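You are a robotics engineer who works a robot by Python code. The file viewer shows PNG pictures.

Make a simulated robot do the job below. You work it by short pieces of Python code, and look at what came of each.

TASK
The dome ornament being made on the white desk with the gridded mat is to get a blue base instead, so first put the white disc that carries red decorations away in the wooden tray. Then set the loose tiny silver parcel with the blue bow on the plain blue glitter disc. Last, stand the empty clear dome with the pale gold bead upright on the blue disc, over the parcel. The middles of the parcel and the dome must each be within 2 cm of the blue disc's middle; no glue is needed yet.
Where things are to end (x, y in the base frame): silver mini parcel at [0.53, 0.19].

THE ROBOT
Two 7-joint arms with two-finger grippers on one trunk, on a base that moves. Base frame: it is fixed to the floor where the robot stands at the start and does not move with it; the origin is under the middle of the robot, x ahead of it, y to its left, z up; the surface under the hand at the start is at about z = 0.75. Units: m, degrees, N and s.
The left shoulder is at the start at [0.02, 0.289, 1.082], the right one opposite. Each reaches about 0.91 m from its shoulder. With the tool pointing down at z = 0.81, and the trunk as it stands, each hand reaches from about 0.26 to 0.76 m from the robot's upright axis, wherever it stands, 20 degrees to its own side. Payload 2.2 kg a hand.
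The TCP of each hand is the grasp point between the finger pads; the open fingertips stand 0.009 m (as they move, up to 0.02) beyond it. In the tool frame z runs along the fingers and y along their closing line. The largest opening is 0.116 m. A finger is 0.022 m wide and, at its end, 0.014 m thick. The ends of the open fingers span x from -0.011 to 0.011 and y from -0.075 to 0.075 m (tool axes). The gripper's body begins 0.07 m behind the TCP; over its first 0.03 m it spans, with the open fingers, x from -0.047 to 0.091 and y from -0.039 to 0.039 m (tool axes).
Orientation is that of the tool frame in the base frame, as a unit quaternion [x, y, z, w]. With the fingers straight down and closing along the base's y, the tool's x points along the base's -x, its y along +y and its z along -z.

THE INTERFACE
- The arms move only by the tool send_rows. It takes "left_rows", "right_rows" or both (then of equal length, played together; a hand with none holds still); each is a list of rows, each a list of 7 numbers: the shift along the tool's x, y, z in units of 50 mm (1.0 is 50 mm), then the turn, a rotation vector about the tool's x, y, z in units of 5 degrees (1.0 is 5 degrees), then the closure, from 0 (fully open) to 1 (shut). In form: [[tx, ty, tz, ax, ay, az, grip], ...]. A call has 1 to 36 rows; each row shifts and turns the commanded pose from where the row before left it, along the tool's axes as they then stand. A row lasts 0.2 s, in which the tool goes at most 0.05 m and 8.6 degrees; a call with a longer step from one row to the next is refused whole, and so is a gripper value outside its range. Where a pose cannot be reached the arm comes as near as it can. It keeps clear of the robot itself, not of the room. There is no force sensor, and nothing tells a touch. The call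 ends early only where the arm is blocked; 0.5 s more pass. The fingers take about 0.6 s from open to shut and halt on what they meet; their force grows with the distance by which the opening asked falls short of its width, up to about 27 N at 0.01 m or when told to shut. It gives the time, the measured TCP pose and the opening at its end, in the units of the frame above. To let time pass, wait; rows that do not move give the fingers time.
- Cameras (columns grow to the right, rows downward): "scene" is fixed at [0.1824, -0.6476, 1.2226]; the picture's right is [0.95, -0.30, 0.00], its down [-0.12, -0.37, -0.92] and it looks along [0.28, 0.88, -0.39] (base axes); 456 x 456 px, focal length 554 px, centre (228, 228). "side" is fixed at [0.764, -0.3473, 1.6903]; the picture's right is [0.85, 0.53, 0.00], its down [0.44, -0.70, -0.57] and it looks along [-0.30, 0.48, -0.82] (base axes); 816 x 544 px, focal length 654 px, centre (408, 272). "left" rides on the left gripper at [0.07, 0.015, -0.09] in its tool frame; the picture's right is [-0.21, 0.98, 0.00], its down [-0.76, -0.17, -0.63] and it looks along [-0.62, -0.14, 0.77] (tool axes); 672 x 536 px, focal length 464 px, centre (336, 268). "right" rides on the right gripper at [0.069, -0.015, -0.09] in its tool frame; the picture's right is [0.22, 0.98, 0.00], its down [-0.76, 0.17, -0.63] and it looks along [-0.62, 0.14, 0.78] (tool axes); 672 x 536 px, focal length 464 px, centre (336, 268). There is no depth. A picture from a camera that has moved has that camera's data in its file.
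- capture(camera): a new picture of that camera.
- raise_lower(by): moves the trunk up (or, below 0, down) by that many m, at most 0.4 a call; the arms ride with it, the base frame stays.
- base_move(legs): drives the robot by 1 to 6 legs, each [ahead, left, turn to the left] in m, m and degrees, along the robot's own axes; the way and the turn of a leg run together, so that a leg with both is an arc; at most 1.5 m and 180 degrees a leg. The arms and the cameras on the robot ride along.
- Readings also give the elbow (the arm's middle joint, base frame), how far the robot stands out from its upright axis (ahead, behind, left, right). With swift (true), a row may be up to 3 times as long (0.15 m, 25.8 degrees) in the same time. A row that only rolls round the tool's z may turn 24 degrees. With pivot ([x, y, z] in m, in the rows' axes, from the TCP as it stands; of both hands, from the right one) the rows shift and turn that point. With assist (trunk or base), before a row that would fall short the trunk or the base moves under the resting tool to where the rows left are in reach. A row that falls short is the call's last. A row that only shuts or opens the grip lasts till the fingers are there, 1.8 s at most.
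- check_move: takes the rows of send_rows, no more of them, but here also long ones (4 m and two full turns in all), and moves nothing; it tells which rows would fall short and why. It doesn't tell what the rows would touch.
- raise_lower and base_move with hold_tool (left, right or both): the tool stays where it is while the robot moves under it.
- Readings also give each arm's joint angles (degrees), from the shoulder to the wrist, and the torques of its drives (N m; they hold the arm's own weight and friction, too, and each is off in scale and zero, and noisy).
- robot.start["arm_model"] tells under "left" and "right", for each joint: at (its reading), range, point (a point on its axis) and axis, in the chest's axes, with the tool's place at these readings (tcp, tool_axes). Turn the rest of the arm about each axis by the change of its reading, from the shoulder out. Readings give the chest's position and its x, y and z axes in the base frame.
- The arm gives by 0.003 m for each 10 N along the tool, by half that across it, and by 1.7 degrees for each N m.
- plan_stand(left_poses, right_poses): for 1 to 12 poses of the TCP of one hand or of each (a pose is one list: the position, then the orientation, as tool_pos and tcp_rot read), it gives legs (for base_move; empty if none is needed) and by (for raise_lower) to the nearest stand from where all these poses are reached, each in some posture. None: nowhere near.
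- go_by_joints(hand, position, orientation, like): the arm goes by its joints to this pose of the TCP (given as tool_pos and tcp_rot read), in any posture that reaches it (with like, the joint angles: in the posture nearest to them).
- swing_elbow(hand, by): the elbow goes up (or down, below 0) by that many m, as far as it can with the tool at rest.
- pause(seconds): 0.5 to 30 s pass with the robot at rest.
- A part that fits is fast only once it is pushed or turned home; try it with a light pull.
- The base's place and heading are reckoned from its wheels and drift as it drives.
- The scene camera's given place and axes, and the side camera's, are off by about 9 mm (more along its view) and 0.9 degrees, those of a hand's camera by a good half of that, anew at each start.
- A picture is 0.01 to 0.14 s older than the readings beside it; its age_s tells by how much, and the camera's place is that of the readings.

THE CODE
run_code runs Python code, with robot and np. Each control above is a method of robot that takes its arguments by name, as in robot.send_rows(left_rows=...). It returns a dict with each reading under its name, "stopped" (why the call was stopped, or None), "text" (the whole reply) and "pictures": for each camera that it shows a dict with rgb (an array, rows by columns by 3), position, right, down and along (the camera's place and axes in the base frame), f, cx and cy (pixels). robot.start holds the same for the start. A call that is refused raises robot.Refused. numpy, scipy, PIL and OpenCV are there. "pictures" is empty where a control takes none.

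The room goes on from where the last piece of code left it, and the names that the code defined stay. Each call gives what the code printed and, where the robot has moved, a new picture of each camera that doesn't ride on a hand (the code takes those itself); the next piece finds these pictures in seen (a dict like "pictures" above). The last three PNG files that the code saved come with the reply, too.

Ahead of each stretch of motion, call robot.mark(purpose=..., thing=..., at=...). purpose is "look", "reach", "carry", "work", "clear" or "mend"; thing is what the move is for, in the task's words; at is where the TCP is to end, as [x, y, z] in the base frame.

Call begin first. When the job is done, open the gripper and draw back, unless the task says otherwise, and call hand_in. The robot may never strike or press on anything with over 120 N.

Request:
begin()

```text
The code runs in /workdir/runs/start0.
time_s: 0.0
left_tool_pos: [0.4162, 0.3272, 1.071]
left_tcp_rot: [0.0, 1.0, -0.001, -0.001]
left_finger_gap: 0.1142
left_joint angles: [169.8, -2.9, -8.3, 112.6, 5.1, -57.7, -10.4]
left_joint torques: [14.08, 0.54, -1.77, -7.49, 0.16, 0.01, 0.0]
left_elbow: [0.1129, 0.2733, 1.4339]
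right_tool_pos: [0.3975, -0.0534, 0.9781]
right_tcp_rot: [-0.001, 1.0, 0.0, 0.001]
right_finger_gap: 0.1141
right_joint angles: [152.8, -3.5, 37.5, 110.0, -18.8, -47.5, 48.3]
right_joint torques: [14.72, 6.49, 0.34, -4.84, 0.03, 0.03, 0.02]
right_elbow: [0.2103, -0.245, 1.3898]
trunk travel left (down, up): [-0.225, 0.265]
robot x, y, heading: [0.0012, -0.0011, -0.2]
stands out: [0.465, 0.274, 0.402, 0.352]
chest position: [0.0033, 0.0004, 1.0809]
chest axes: [[1.0, 0.0, -0.0031], [0.0, 1.0, -0.0011], [0.0031, 0.0011, 1.0]]
at 0 s; pictures: scene, side
```

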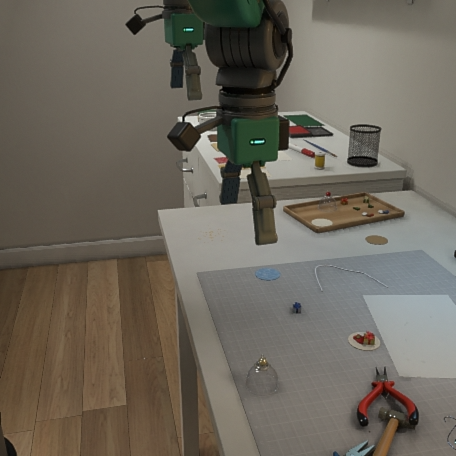

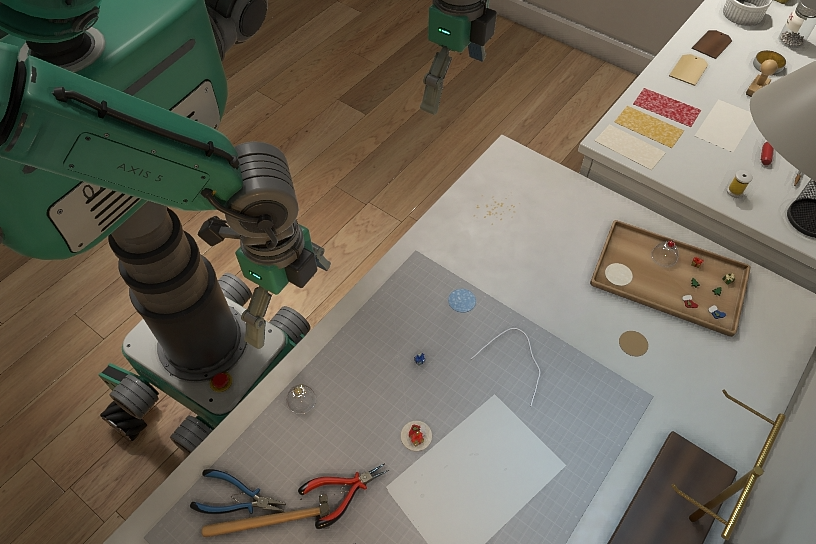

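```python
from PIL import Image
import cv2, os
print(robot.start.keys())
print(robot.start['arm_model'])
P={}
for c in ['scene','side','left','right']:
    r=robot.capture(camera=c)
    P[c]=r['pictures'][c]
    print(c,{k:v for k,v in P[c].items() if k!='rgb'})
Image.fromarray(P['left']['rgb']).save('l.png')
Image.fromarray(P['right']['rgb']).save('r.png')
def crop(p,x0,y0,x1,y1,s,name):
    im=Image.fromarray(p['rgb']).crop((x0,y0,x1,y1)).resize(((x1-x0)*s,(y1-y0)*s),Image.BICUBIC); im.save(name); return im
crop(P['side'],270,200,770,480,3,'s.png')
```

```text
dict_keys(['stopped', 'text', 'time_s', 'left_tool_pos', 'left_tcp_rot', 'left_finger_gap', 'left_joint angles', 'left_joint torques', 'left_elbow', 'right_tool_pos', 'right_tcp_rot', 'right_finger_gap', 'right_joint angles', 'right_joint torques', 'right_elbow', 'trunk travel left (down, up)', 'robot x, y, heading', 'stands out', 'chest position', 'chest axes', 'pictures', 'arm_model'])
{'left': {'at': [169.79, -2.94, -8.27, 112.55, 5.14, -57.72, -10.37], 'range': [[-66.0, 170.0], [-23.0, 147.0], [-147.0, 147.0], [2.0, 144.0], [-164.0, 164.0], [-115.0, 115.0], [-172.0, 172.0]], 'point': [[0.0166, 0.2144, 0.0013], [0.0166, 0.2874, 0.0014], [0.0356, 0.2817, 0.1088], [0.1104, 0.2728, 0.3542], [0.2169, 0.2894, 0.3237], [0.4075, 0.3244, 0.2027], [0.4078, 0.3244, 0.1477]], 'axis': [[0.0, -1.0, -0.0011], [-0.9847, -0.0002, 0.1742], [-0.1739, 0.0525, -0.9834], [-0.1327, 0.9882, 0.0762], [-0.8345, -0.1529, 0.5294], [0.1801, -0.9837, -0.0002], [-0.0053, -0.0012, 1.0]], 'slides': [False, False, False, False, False, False, False], 'tcp': [0.4086, 0.3246, -0.0049], 'tool_axes': [[-1.0, -0.0001, -0.0053], [-0.0001, 1.0, 0.0012], [0.0053, 0.0012, -1.0]]}, 'right': {'at': [152.8, -3.46, 37.53, 109.98, -18.75, -47.46, 48.31], 'range':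 [[-66.0, 170.0], [-23.0, 147.0], [-147.0, 147.0], [2.0, 144.0], [-164.0, 164.0], [-115.0, 115.0], [-172.0, 172.0]], 'point': [[0.0166, -0.2168, 0.0009], [0.0166, -0.2898, 0.0008], [0.0661, -0.2833, 0.0979], [0.2032, -0.2491, 0.3122], [0.277, -0.1816, 0.2619], [0.3897, -0.0556, 0.1082], [0.39, -0.0555, 0.0532]], 'axis': [[0.0, -1.0, -0.0011], [0.8909, 0.0005, -0.4542], [0.4534, 0.0593, 0.8893], [-0.5644, 0.7913, 0.235], [0.4934, 0.5516, -0.6725], [0.7472, -0.6646, 0.0031], [0.0055, 0.0015, -1.0]], 'slides': [False, False, False, False, False, False, False], 'tcp': [0.3909, -0.0552, -0.0994], 'tool_axes': [[-1.0, -0.0007, -0.0055], [-0.0007, 1.0, 0.0015], [0.0055, 0.0015, -1.0]]}}
scene {'position': array([ 0.1824, -0.6476,  1.2226]), 'right': array([ 0.9535, -0.3013,  0.    ]), 'down': array([-0.116 , -0.3671, -0.9229]), 'along': array([ 0.2781,  0.88  , -0.385 ]), 'f': 553.9, 'cx': 228.0, 'cy': 228.0, 'age_s': 0.1}
side {'position': array([ 0.764 , -0.3473,  1.6903]), 'right': array([0.8478, 0.5303, 0.    ]), 'down': array([ 0.4355, -0.6963, -0.5706]), 'along': array([-0.3026,  0.4837, -0.8212]), 'f': 654.5, 'cx': 408.0, 'cy': 272.0, 'age_s': 0.096}
left {'position': array([0.3459, 0.3428, 1.162 ]), 'right': array([ 0.2146,  0.9767, -0.0016]), 'down': array([ 0.7569, -0.1653,  0.6323]), 'along': array([ 0.6173, -0.137 , -0.7746]), 'f': 464.4, 'cx': 336.0, 'cy': 268.0, 'age_s': 0.099}
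right {'position': array([ 0.3269, -0.0694,  1.0696]), 'right': array([-0.2166,  0.9762, -0.0013]), 'down': array([0.7571, 0.1688, 0.6311]), 'along': array([ 0.6163,  0.1358, -0.7757]), 'f': 464.4, 'cx': 336.0, 'cy': 268.0, 'age_s': 0.112}
at 0 s; pictures: l.png, r.png, s.png
```

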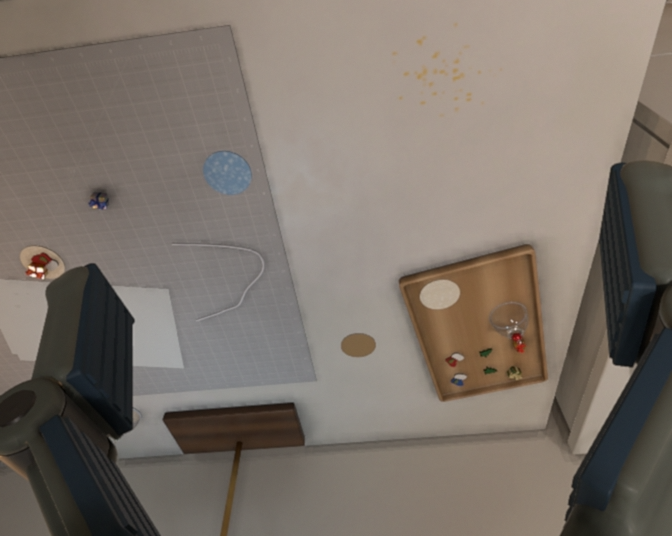

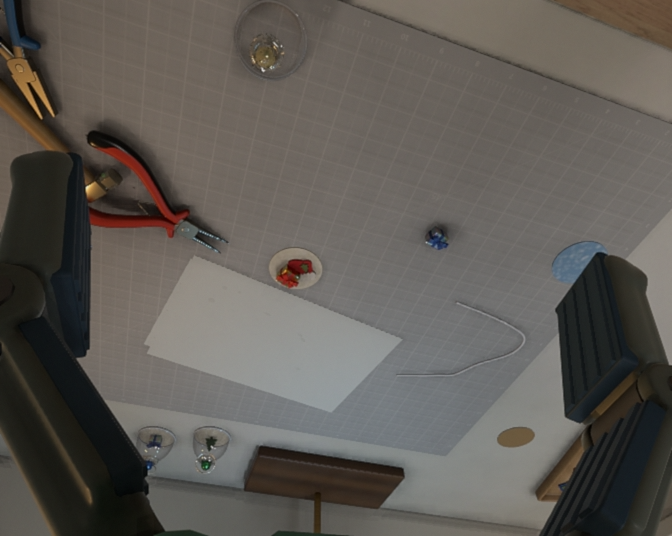

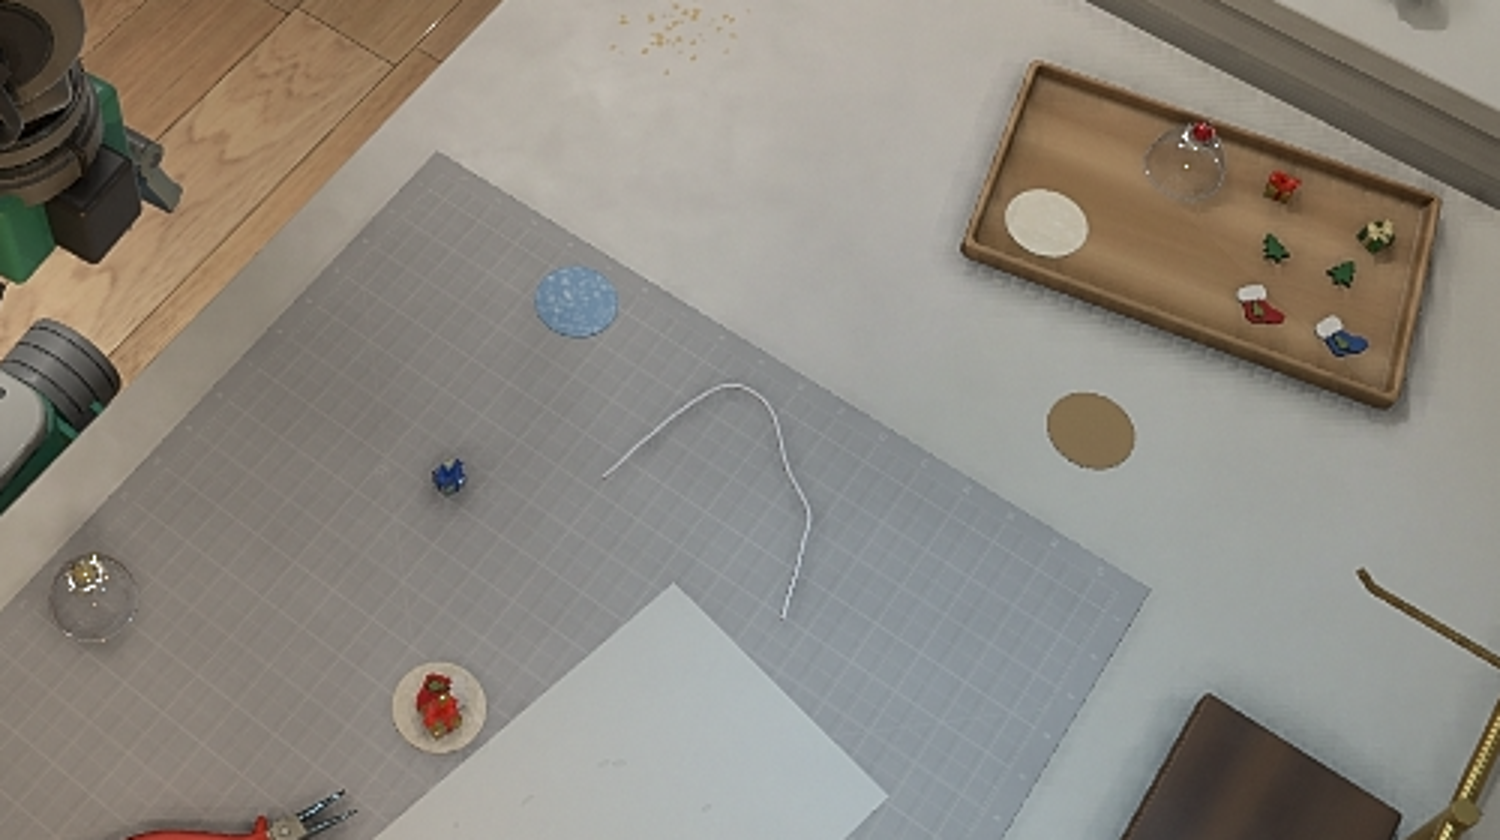

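```python
def tile(items,name,sz=400):
    ims=[]
    for p,(u,v),h in items:
        im=Image.fromarray(p['rgb']).crop((int(u-h),int(v-h),int(u+h),int(v+h))).resize((sz,sz),Image.BICUBIC); ims.append(im)
    n=len(ims); cols=min(n,4); rows=(n+cols-1)//cols
    W=Image.new('RGB',(cols*sz,rows*sz))
    for i,im in enumerate(ims): W.paste(im,((i%cols)*sz,(i//cols)*sz))
    W.save(name)
tile([(P['scene'],(365,340),25),(P['side'],(416,436),25),(P['left'],(42,264),35),(P['right'],(296,268),35),
(P['scene'],(297,308),15),(P['side'],(420,359),15),(P['left'],(98,200),20),(P['right'],(437,238),20),
(P['scene'],(263,377),25),(P['side'],(301,398),25),(P['left'],(510,322),35),(P['right'],(272,42),45)],'t.png')
```

```text
at 0 s; pictures: t.png
```

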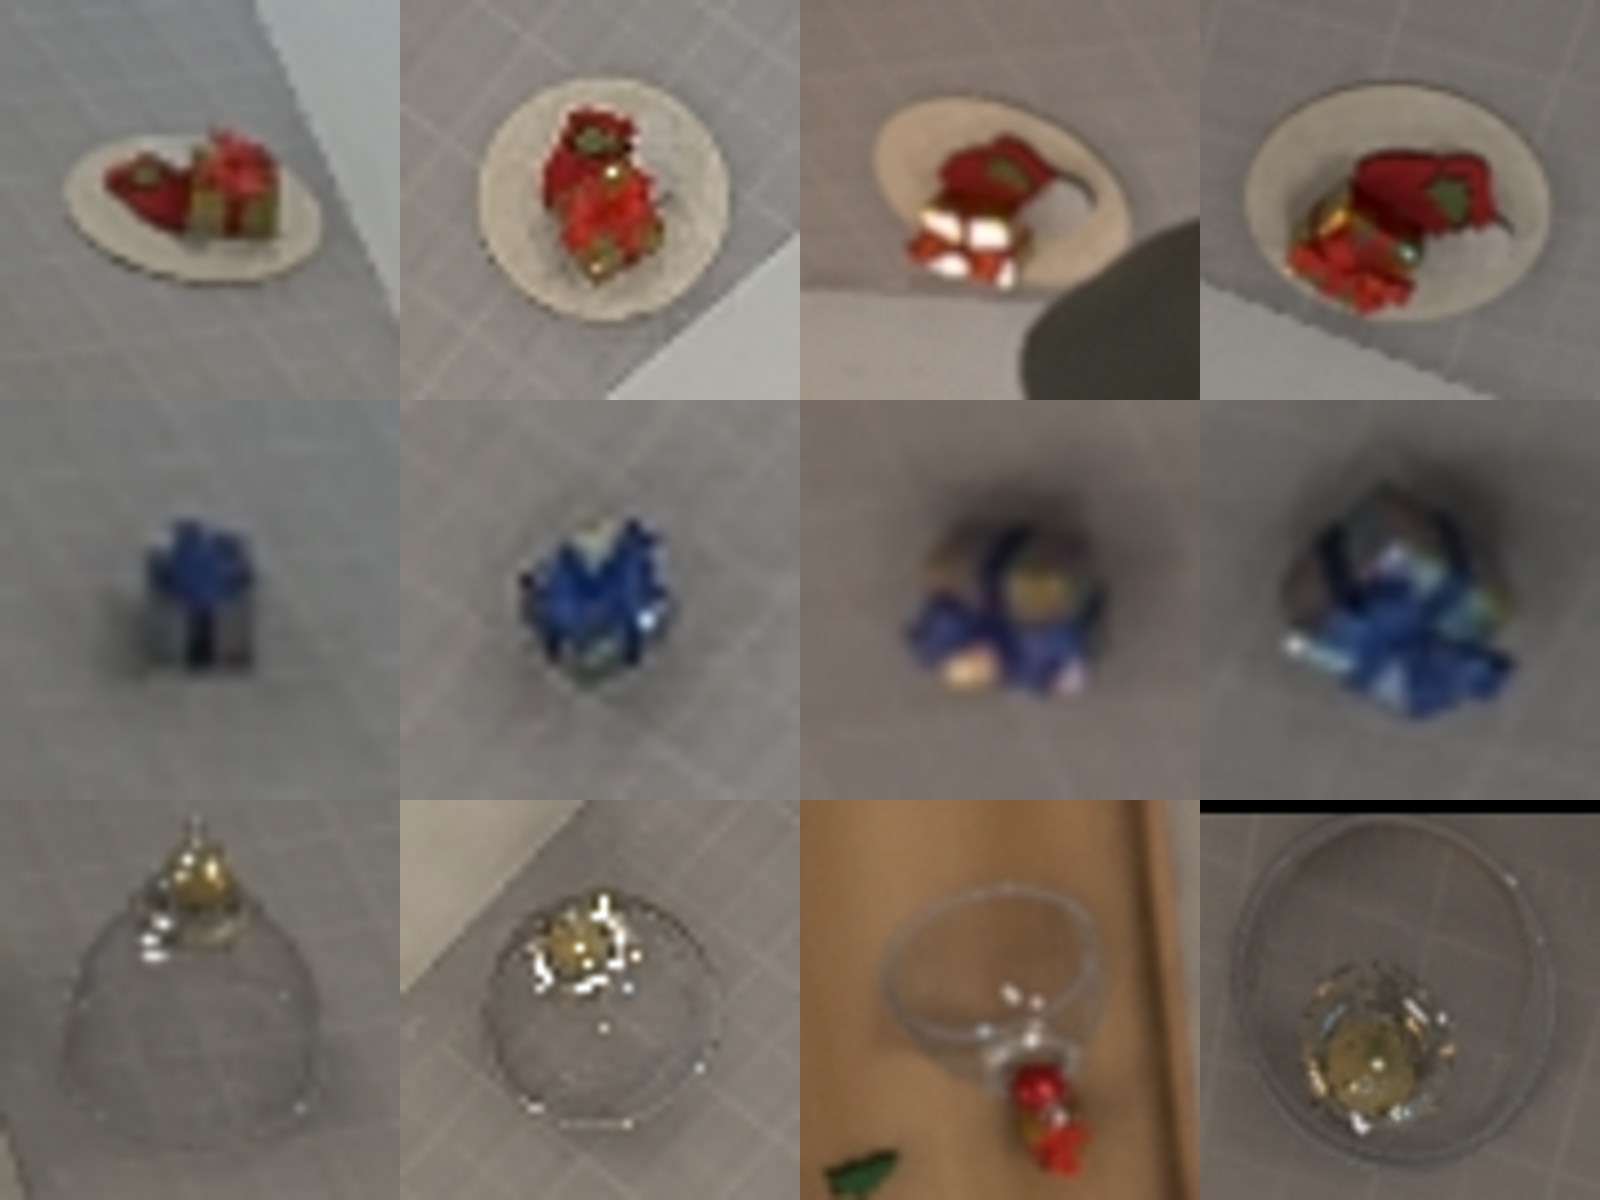

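```python
from PIL import ImageDraw
def gridtile(items,name,sz=320,cols=5):
    n=len(items); rows=(n+cols-1)//cols
    W=Image.new('RGB',(cols*sz,rows*sz))
    for i,(p,(u,v),h,lab) in enumerate(items):
        s=sz/(2*h)
        M=np.array([[s,0,sz/2-s*u],[0,s,sz/2-s*v]],float)
        # pixel-edge coordinates: (u,v) with pixel centre at +0.5
        M[0,2]+=s*0.5-0.5; M[1,2]+=s*0.5-0.5
        a=cv2.warpAffine(p['rgb'],M,(sz,sz),flags=cv2.INTER_CUBIC)
        im=Image.fromarray(a); d=ImageDraw.Draw(im)
        c=sz/2
        d.line([(c-25,c),(c-6,c)],fill=(255,0,255)); d.line([(c+6,c),(c+25,c)],fill=(255,0,255))
        d.line([(c,c-25),(c,c-6)],fill=(255,0,255)); d.line([(c,c+6),(c,c+25)],fill=(255,0,255))
        d.text((3,3),f"{lab} {u:.1f},{v:.1f} s={s:.1f}",fill=(255,255,0))
        W.paste(im,((i%cols)*sz,(i//cols)*sz))
    W.save(name)
obs={
'blue':{'scene':(268,273.5),'side':(462,300.5),'left':(227.5,172.5)},
'brown':{'scene':(377,240),'side':(633.5,343.5),'left':(358.5,344.5),'right':(516,437)},
'wdisc':{'scene':(322,222.5),'side':(619,274.5),'left':(440,294.5)},
'deco':{'scene':(364.2,341),'side':(416.5,436),'left':(42.3,263.5),'right':(295.8,268.3)},
'matA':{'scene':(197,272),'side':(415.5,250.5),'left':(230.5,25.5)},
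'matB':{'scene':(422,250),'side':(653.5,396.5),'left':(316,380.5),'right':(446,455)},
'papA':{'scene':(362.5,295),'side':(494.5,394.5),'left':(169.5,289),'right':(402,339)},
'papB':{'scene':(449,294),'side':(566,465.5),'left':(183.5,368),'right':(331,411)},
'papC':{'scene':(399,376),'side':(386,487.5),'right':(194,256)},
'wireA':{'scene':(323,292),'side':(471,359.5),'left':(172,244),'right':(456,302.5)},
'wireB':{'scene':(388,287),'side':(531,406),'left':(196,320.5),'right':(396,375)},
}
it=[(P[c],uv,20,k+' '+c) for k,o in obs.items() for c,uv in o.items()]
gridtile(it[:20],'a.png'); gridtile(it[20:],'b.png')
```

```text
at 0 s; pictures: a.png, b.png
```

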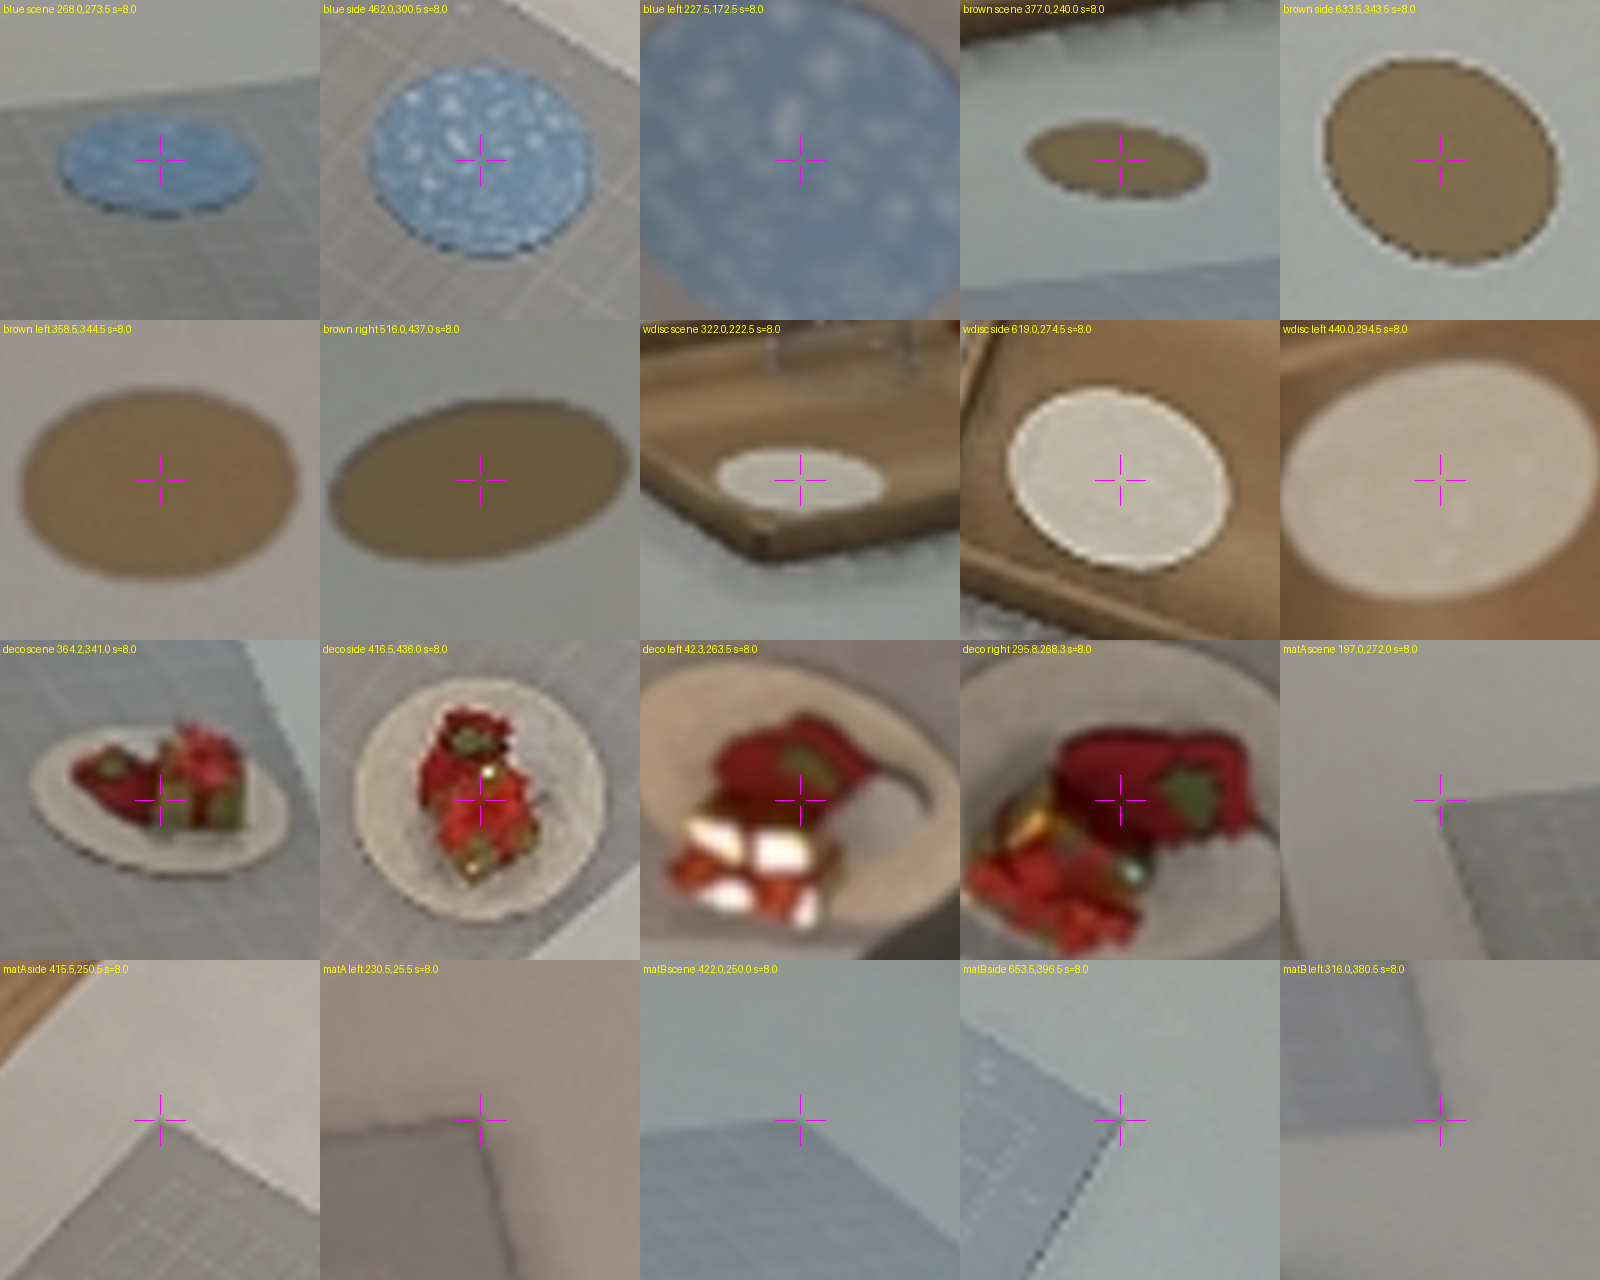

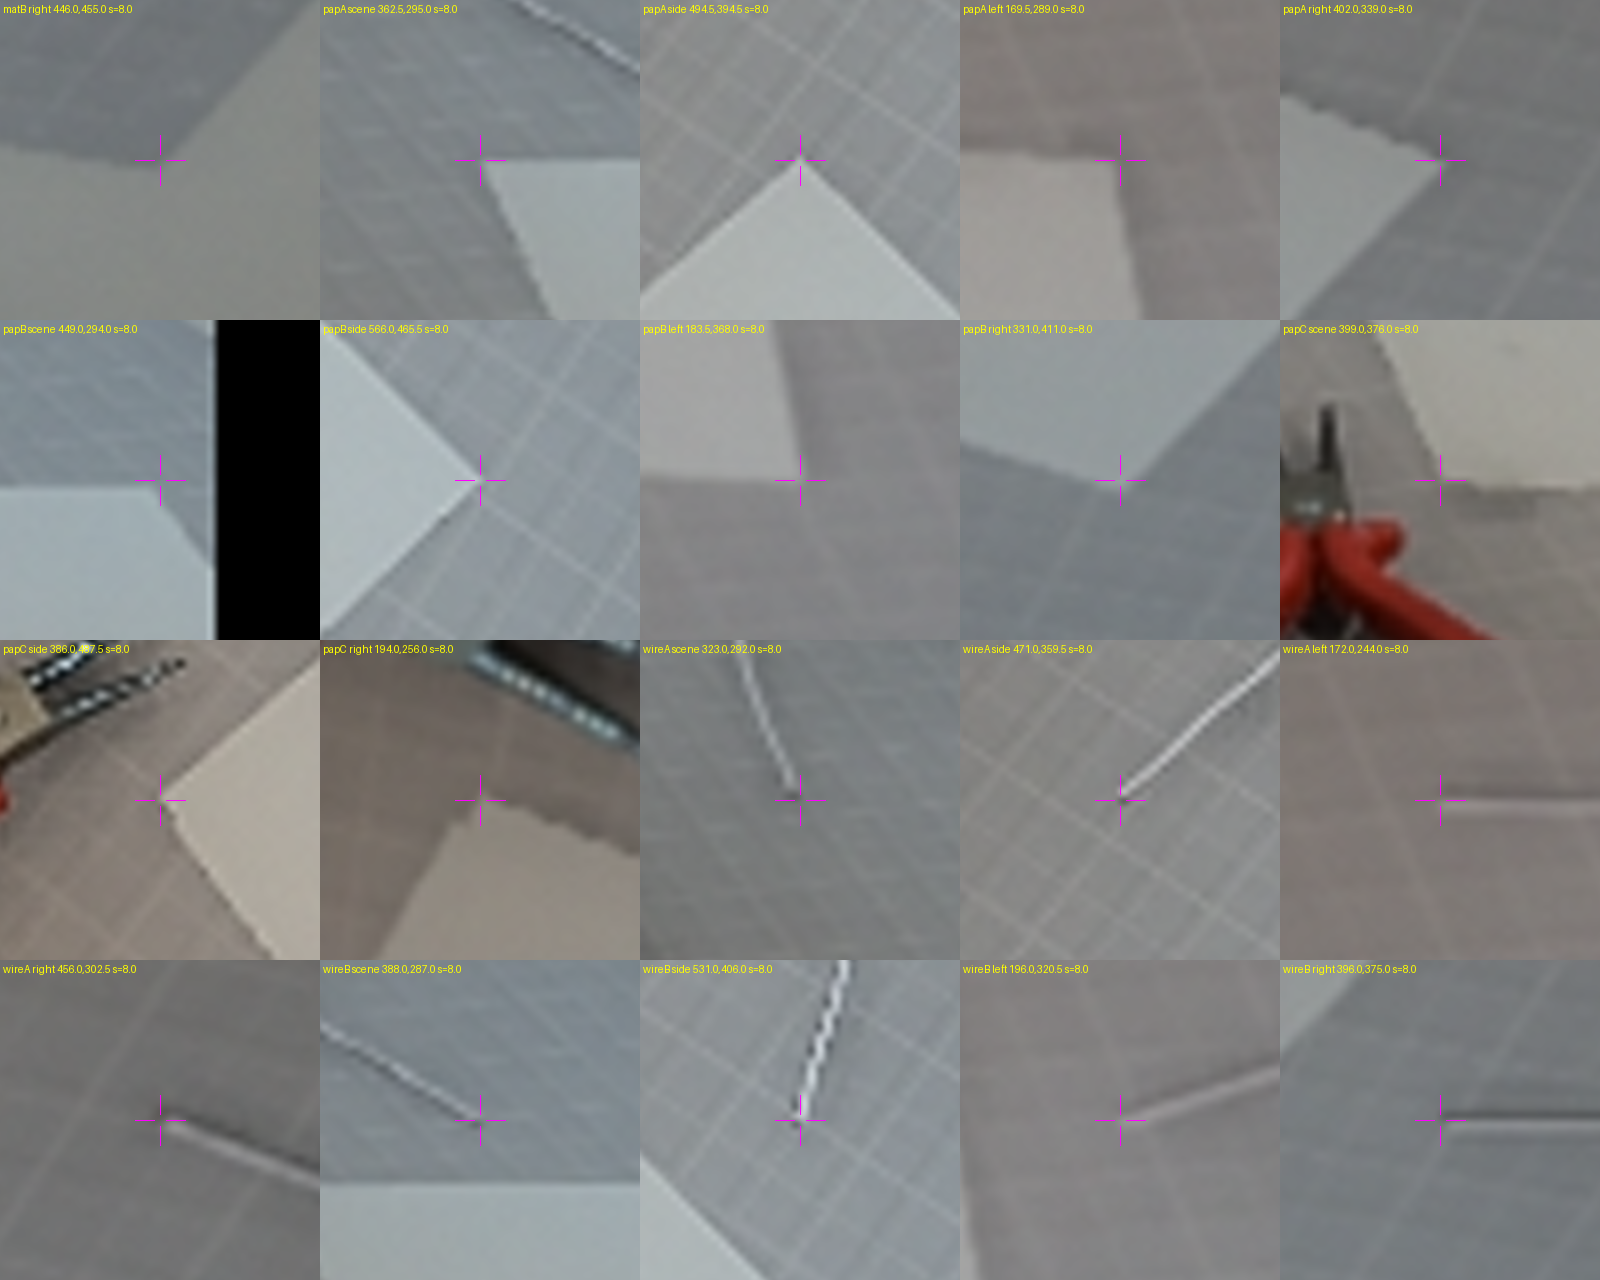

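```python
from scipy.spatial.transform import Rotation as Rot
from scipy.optimize import least_squares
obs['blue']['scene']=(267.7,273.9); obs['brown']['scene']=(376.7,240.1); obs['brown']['side']=(633.7,343.7); obs['brown']['left']=(358.3,345)
obs['matA']['scene']=(196.5,272.6); obs['matA']['left']=(230,25); obs['matB']['left']=(316.5,381.3); obs['matB']['right']=(445.5,456)
obs['papA']['left']=(168.5,289); obs['papA']['right']=(402.5,339); obs['papB']['scene']=(448,294.9); obs['papB']['left']=(183.5,368.5); obs['papB']['right']=(331.3,412)
obs['papC']['scene']=(399.5,376.5); obs['papC']['right']=(194,255.5); obs['wireA']['scene']=(322.3,291); obs['wireA']['side']=(471,359)
obs['wireA']['left']=(172.3,244.3)
def camR(p): return np.array([p['right'],p['down'],p['along']]).T
def orth(R):
    u,s,vt=np.linalg.svd(R); return u@vt
def proj0(R,c,p,X):
    q=(np.asarray(X)-c)@R
    return np.stack([p['cx']+p['f']*q[...,0]/q[...,2],p['cy']+p['f']*q[...,1]/q[...,2]],-1)
def adj(p,d):
    R=orth(camR(p)); return R@Rot.from_rotvec(d[3:6]).as_matrix(), p['position']+R@d[:3]
cams=['scene','side','left','right']
names=list(obs)
zoff={'blue':.002,'brown':-.001,'deco':.002,'matA':0,'matB':0,'papA':.0005,'papB':.0005,'papC':.0005,'wireA':.001,'wireB':.001}
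def bp0(R,c,p,uv,z):
    d=R@np.array([(uv[0]-p['cx'])/p['f'],(uv[1]-p['cy'])/p['f'],1]); return c+d*(z-c[2])/d[2]
for k,o in obs.items():
    print(k,{c:bp0(camR(P[c]),P[c]['position'],P[c],uv,.752)[:2].round(3).tolist() for c,uv in o.items()})
def res(x):
    r=[]
    D={c:x[6*i:6*i+6] for i,c in enumerate(cams)}
    z0=x[24]; X=x[25:].reshape(-1,3)
    for c in cams:
        s=1 if c in('scene','side') else .55
        r+=list(D[c][:3]/(s*np.array([.004,.004,.007]))); r+=list(D[c][3:]/np.radians(.55*s))
    for k,Xk in zip(names,X):
        for c,uv in obs[k].items():
            R,cc=adj(P[c],D[c]); r+=list((proj0(R,cc,P[c],Xk)-uv)/.5)
        if k in zoff: r.append((Xk[2]-z0-zoff[k])/.0008)
    return np.array(r)
x0=np.r_[np.zeros(24),.752,np.concatenate([bp0(camR(P['side']),P['side']['position'],P['side'],obs[k]['side'],.752) for k in names])]
s=least_squares(res,x0); x=s.x
cov=np.linalg.inv(s.jac.T@s.jac); sd=np.sqrt(np.diag(cov))
print('cost',s.cost,len(s.fun),'z0',x[24],sd[24])
for i,c in enumerate(cams): print(c,(x[6*i:6*i+3]*1000).round(1),np.degrees(x[6*i+3:6*i+6]).round(2))
for i,k in enumerate(names): print(k,x[25+3*i:28+3*i].round(4),sd[25+3*i:28+3*i].round(4))
print(np.abs(s.fun).max())
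D={c:x[6*i:6*i+6] for i,c in enumerate(cams)}
tile([(P['scene'],(250,205),50),(P['scene'],(186,75),35),(P['side'],(285,295),60),(P['side'],(455,70),50)],'t.png')
```

```text
blue {'scene': [0.526, 0.197], 'side': [0.527, 0.204], 'left': [0.532, 0.193]}
brown {'scene': [0.8, 0.271], 'side': [0.804, 0.279], 'left': [0.807, 0.271], 'right': [0.796, 0.265]}
wdisc {'scene': [0.735, 0.395], 'side': [0.733, 0.396], 'left': [0.739, 0.383]}
deco {'scene': [0.584, -0.048], 'side': [0.586, -0.04], 'left': [0.595, -0.053], 'right': [0.587, -0.048]}
matA {'scene': [0.402, 0.241], 'side': [0.405, 0.252], 'left': [0.41, 0.241]}
matB {'scene': [0.86, 0.2], 'side': [0.863, 0.208], 'left': [0.87, 0.198], 'right': [0.859, 0.196]}
papA {'scene': [0.652, 0.075], 'side': [0.654, 0.081], 'left': [0.662, 0.07], 'right': [0.655, 0.071]}
papB {'scene': [0.792, 0.031], 'side': [0.793, 0.037], 'left': [0.803, 0.025], 'right': [0.794, 0.028]}
papC {'scene': [0.586, -0.135], 'side': [0.589, -0.127], 'right': [0.592, -0.136]}
wireA {'scene': [0.593, 0.108], 'side': [0.593, 0.115], 'left': [0.602, 0.102], 'right': [0.595, 0.105]}
wireB {'scene': [0.709, 0.086], 'side': [0.71, 0.094], 'left': [0.718, 0.08], 'right': [0.711, 0.082]}
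cost 13.753876456732822 114 z0 0.7508811306386738 0.0030290458212186206
scene [ 3.4 -5.   1.5] [-0.27  0.01  0.1 ]
side [ 0.5  2.1 -1.1] [-0.23 -0.16  0.08]
left [-0.  -1.1 -0.8] [0.29 0.15 0.48]
right [-0.  -0.8  0.1] [-0.14  0.29  0.3 ]
blue [0.5284 0.196  0.7522] [0.0024 0.002  0.0031]
brown [0.8043 0.2724 0.7494] [0.0035 0.0026 0.0031]
wdisc [0.7334 0.3844 0.7543] [0.0034 0.0029 0.0033]
deco [ 0.5876 -0.0465  0.7519] [0.0025 0.002  0.003 ]
matA [0.4066 0.2446 0.7506] [0.0022 0.002  0.0031]
matB [0.864  0.2002 0.7508] [0.0037 0.0026 0.0031]
papA [0.6552 0.0738 0.7518] [0.0027 0.002  0.003 ]
papB [0.7944 0.0301 0.7519] [0.0033 0.0022 0.0031]
papC [ 0.5909 -0.1342  0.7518] [0.0025 0.0022 0.003 ]
wireA [0.5954 0.1071 0.7526] [0.0025 0.002  0.003 ]
wireB [0.7112 0.0846 0.7524] [0.0029 0.0021 0.0031]
1.5746980140068494
at 0 s; pictures: t.png
```

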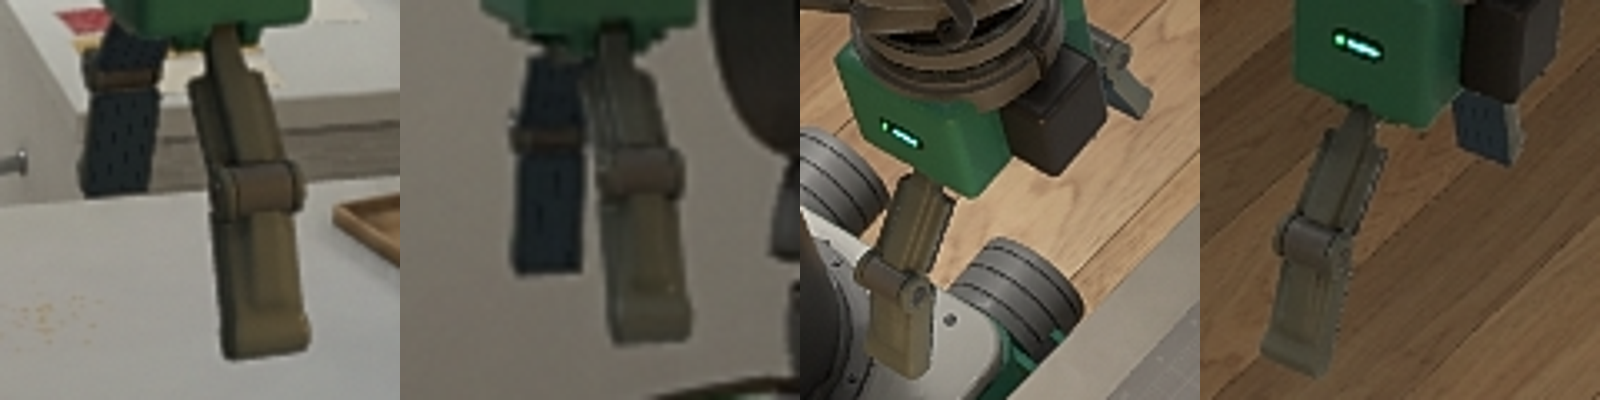

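```python
def cam(p,c): 
    R,cc=adj(p,D[c]); return R,cc
def proj(p,c,X):
    R,cc=cam(p,c); return proj0(R,cc,p,X)
def bp(p,c,uv,z):
    R,cc=cam(p,c); return bp0(R,cc,p,uv,z)
def tri(lst):
    A=np.zeros((3,3)); b=np.zeros(3)
    for p,c,uv in lst:
        R,cc=cam(p,c); d=R@np.array([(uv[0]-p['cx'])/p['f'],(uv[1]-p['cy'])/p['f'],1]); d/=np.linalg.norm(d)
        M=np.eye(3)-np.outer(d,d); A+=M; b+=M@cc
    X=np.linalg.solve(A,b); return X,[np.round(proj(p,c,X)-uv,1).tolist() for p,c,uv in lst]
S=robot.start
def toolpose(r,h): return np.array(r[h+'_tool_pos']),Rot.from_quat(r[h+'_tcp_rot']).as_matrix()
def overlay(p,c,box,s,polys,name=None):
    x0,y0,x1,y1=box
    im=Image.fromarray(p['rgb']).crop(box).resize((int((x1-x0)*s),int((y1-y0)*s)),Image.BICUBIC); d=ImageDraw.Draw(im)
    for X in polys:
        uv=(proj(p,c,np.array(X))-[x0,y0])*s
        d.line([tuple(a) for a in uv],fill=(255,0,255))
    if name: im.save(name)
    return im
def tips(r,h,zt=.009):
    t,R=toolpose(r,h); g=r[h+'_finger_gap']/2; out=[]
    for sg in(1,-1):
        q=np.array([[-.011,sg*g,zt],[.011,sg*g,zt],[.011,sg*(g+.014),zt],[-.011,sg*(g+.014),zt],[-.011,sg*g,zt]])
        out.append(t+q@R.T)
    return out
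def cat(ims,name,cols=None):
    cols=cols or len(ims); w=max(i.width for i in ims); h=max(i.height for i in ims)
    W=Image.new('RGB',(w*cols,h*((len(ims)+cols-1)//cols)))
    for i,im in enumerate(ims): W.paste(im,((i%cols)*w,(i//cols)*h))
    W.save(name)
pl=tips(S,'left')+tips(S,'right')
cat([overlay(P['scene'],'scene',(205,170,295,260),6,pl),overlay(P['scene'],'scene',(155,55,215,115),9,pl),overlay(P['side'],'side',(235,250,340,355),5,pl),overlay(P['side'],'side',(410,35,500,125),6,pl)],'a.png',2)
cat([overlay(P['left'],'left',(0,0,672,536),1.2,tips(S,'left')),overlay(P['right'],'right',(0,0,672,536),1.2,tips(S,'right'))],'b.png')
def ortho(p,c,xr,yr,z,res=.00025):
    xs=np.arange(xr[1],xr[0],-res); ys=np.arange(yr[1],yr[0],-res)
    X=np.stack([*np.meshgrid(xs,ys,indexing='ij'),np.full((len(xs),len(ys)),z)],-1)
    uv=(proj(p,c,X)-.5).astype(np.float32)
    im=Image.fromarray(cv2.remap(p['rgb'],uv[...,0],uv[...,1],cv2.INTER_CUBIC)); d=ImageDraw.Draw(im)
    st=.02 if xr[1]-xr[0]>.12 else .01
    for xx in np.arange(np.ceil(xr[0]/st)*st,xr[1],st):
        v=(xr[1]-xx)/res; d.line([(0,v),(8,v)],fill=(255,255,0)); d.text((10,v-5),f'{xx:.2f}',fill=(255,255,0))
        for yy in np.arange(np.ceil(yr[0]/st)*st,yr[1],st):
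            u=(yr[1]-yy)/res; d.ellipse([u-1,v-1,u+1,v+1],fill=(0,255,255))
    for yy in np.arange(np.ceil(yr[0]/st)*st,yr[1],st):
        u=(yr[1]-yy)/res; d.line([(u,0),(u,8)],fill=(255,255,0)); d.text((u-10,10),f'{yy:.2f}',fill=(255,255,0))
    return im
cat([ortho(P[c],c,(.66,.98),(.31,.56),.754,.0004) for c in('side','left')],'c.png')
```

```text
at 0 s; pictures: a.png, b.png, c.png
```

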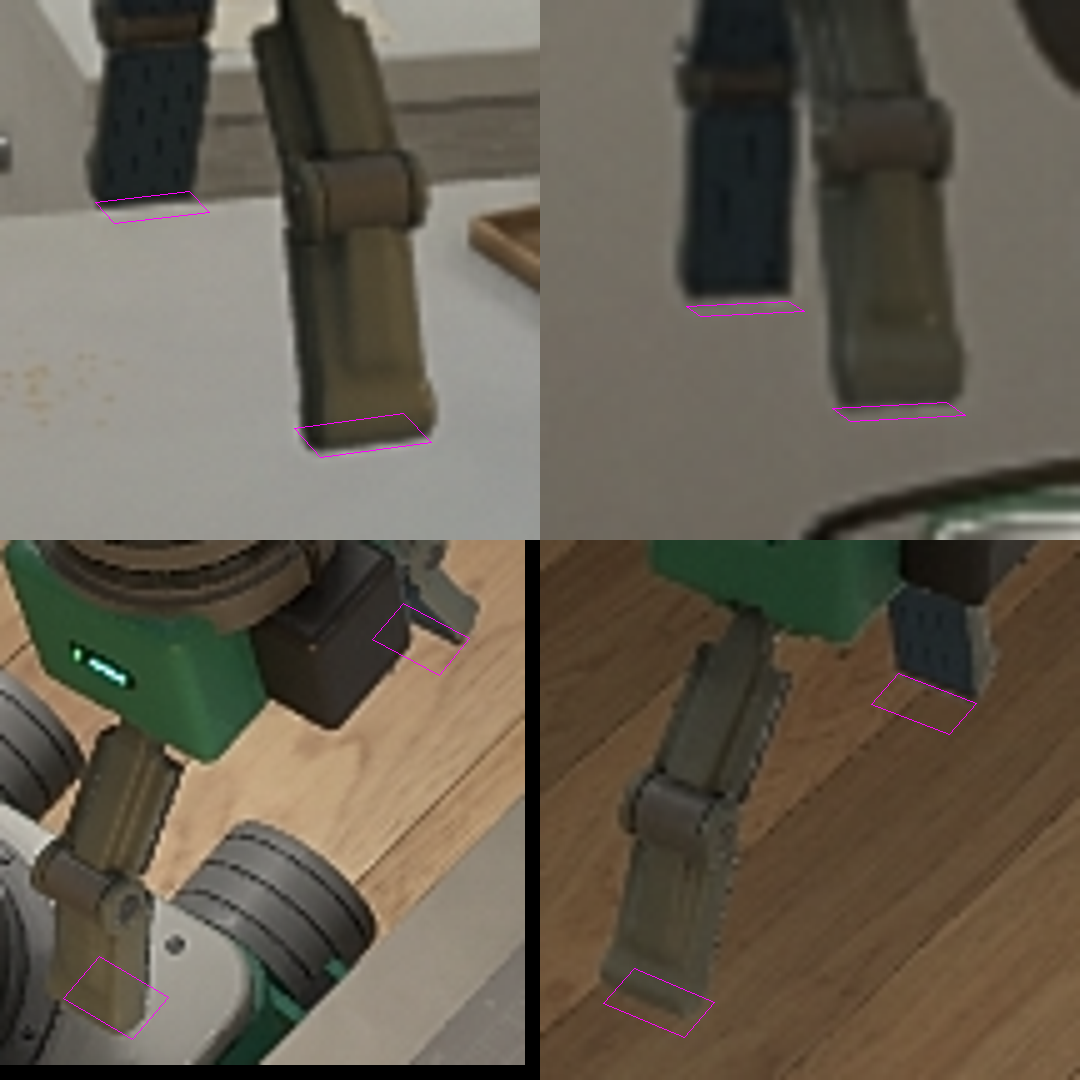

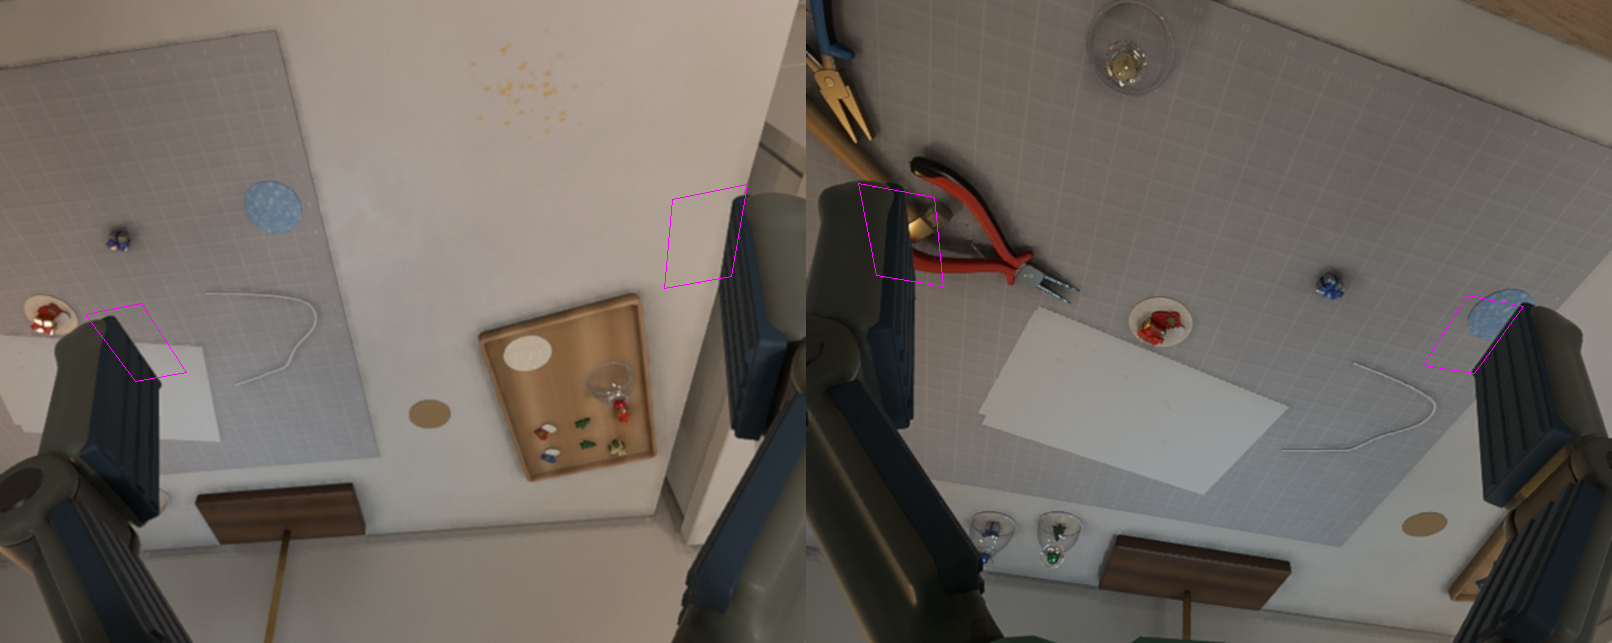

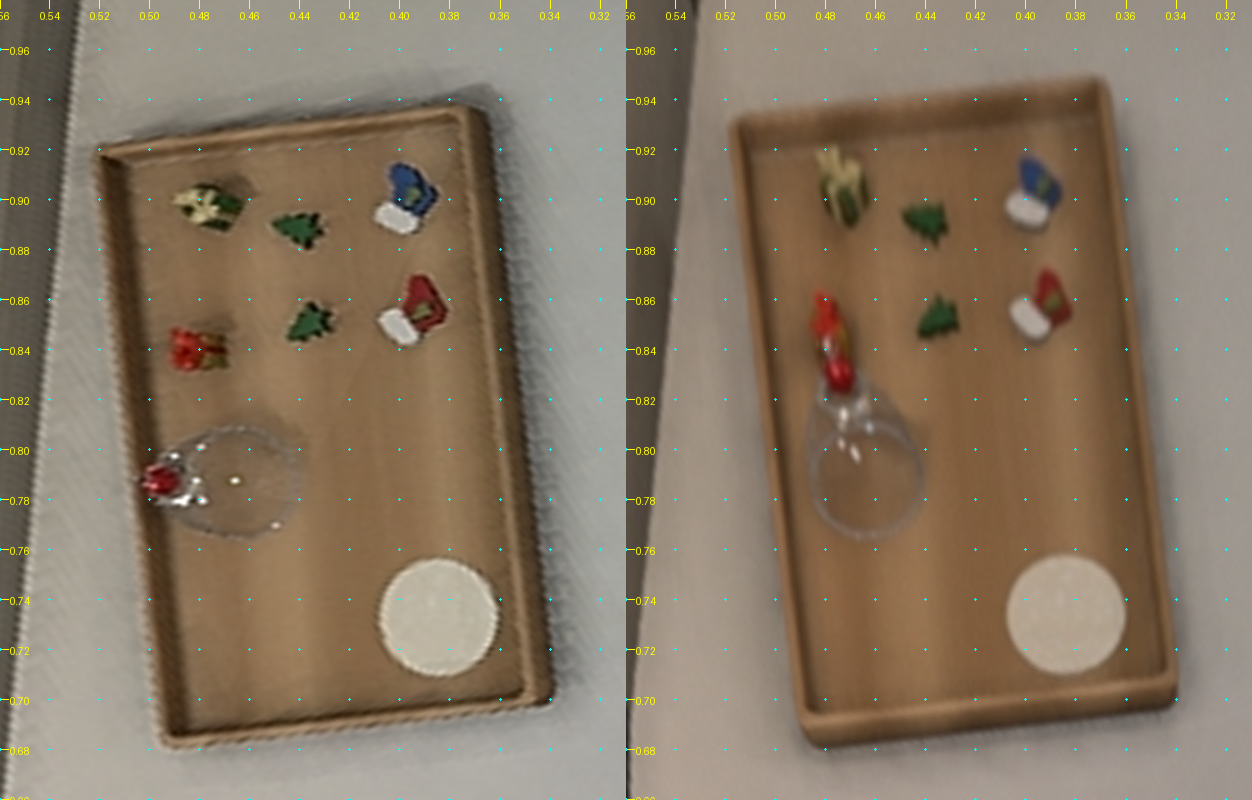

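```python
cat([ortho(P[c],c,(.553,.623),(-.082,-.012),z,.00018) for z in(.752,.766) for c in cams],'a.png',4)
X,e=tri([(P['scene'],'scene',(297,309)),(P['side'],'side',(420,359.5)),(P['left'],'left',(99,200)),(P['right'],'right',(437,237))]); print(X,e)
cat([ortho(P[c],c,(X[0]-.025,X[0]+.025),(X[1]-.025,X[1]+.025),z,.00013) for z in(.751,.765) for c in cams],'b.png',4)
Xb,e=tri([(P['scene'],'scene',(262.7,361.5)),(P['side'],'side',(298.5,391.5)),(P['right'],'right',(265.5,57))]); print('bead',Xb,e)
cat([ortho(P[c],c,(Xb[0]-.04,Xb[0]+.04),(Xb[1]-.04,Xb[1]+.04),z,.00018) for z in(.751,) for c in ('scene','side','right')],'c.png',3)
```

```text
[0.52684463 0.06171878 0.75553697] [[-0.3, -0.1], [-0.4, 0.1], [0.8, 0.0], [-0.8, 0.6]]
bead [ 0.40853725 -0.09159705  0.78594805] [[-0.1, 0.5], [0.1, -0.6], [-0.8, 1.1]]
at 0 s; pictures: a.png, b.png, c.png
```

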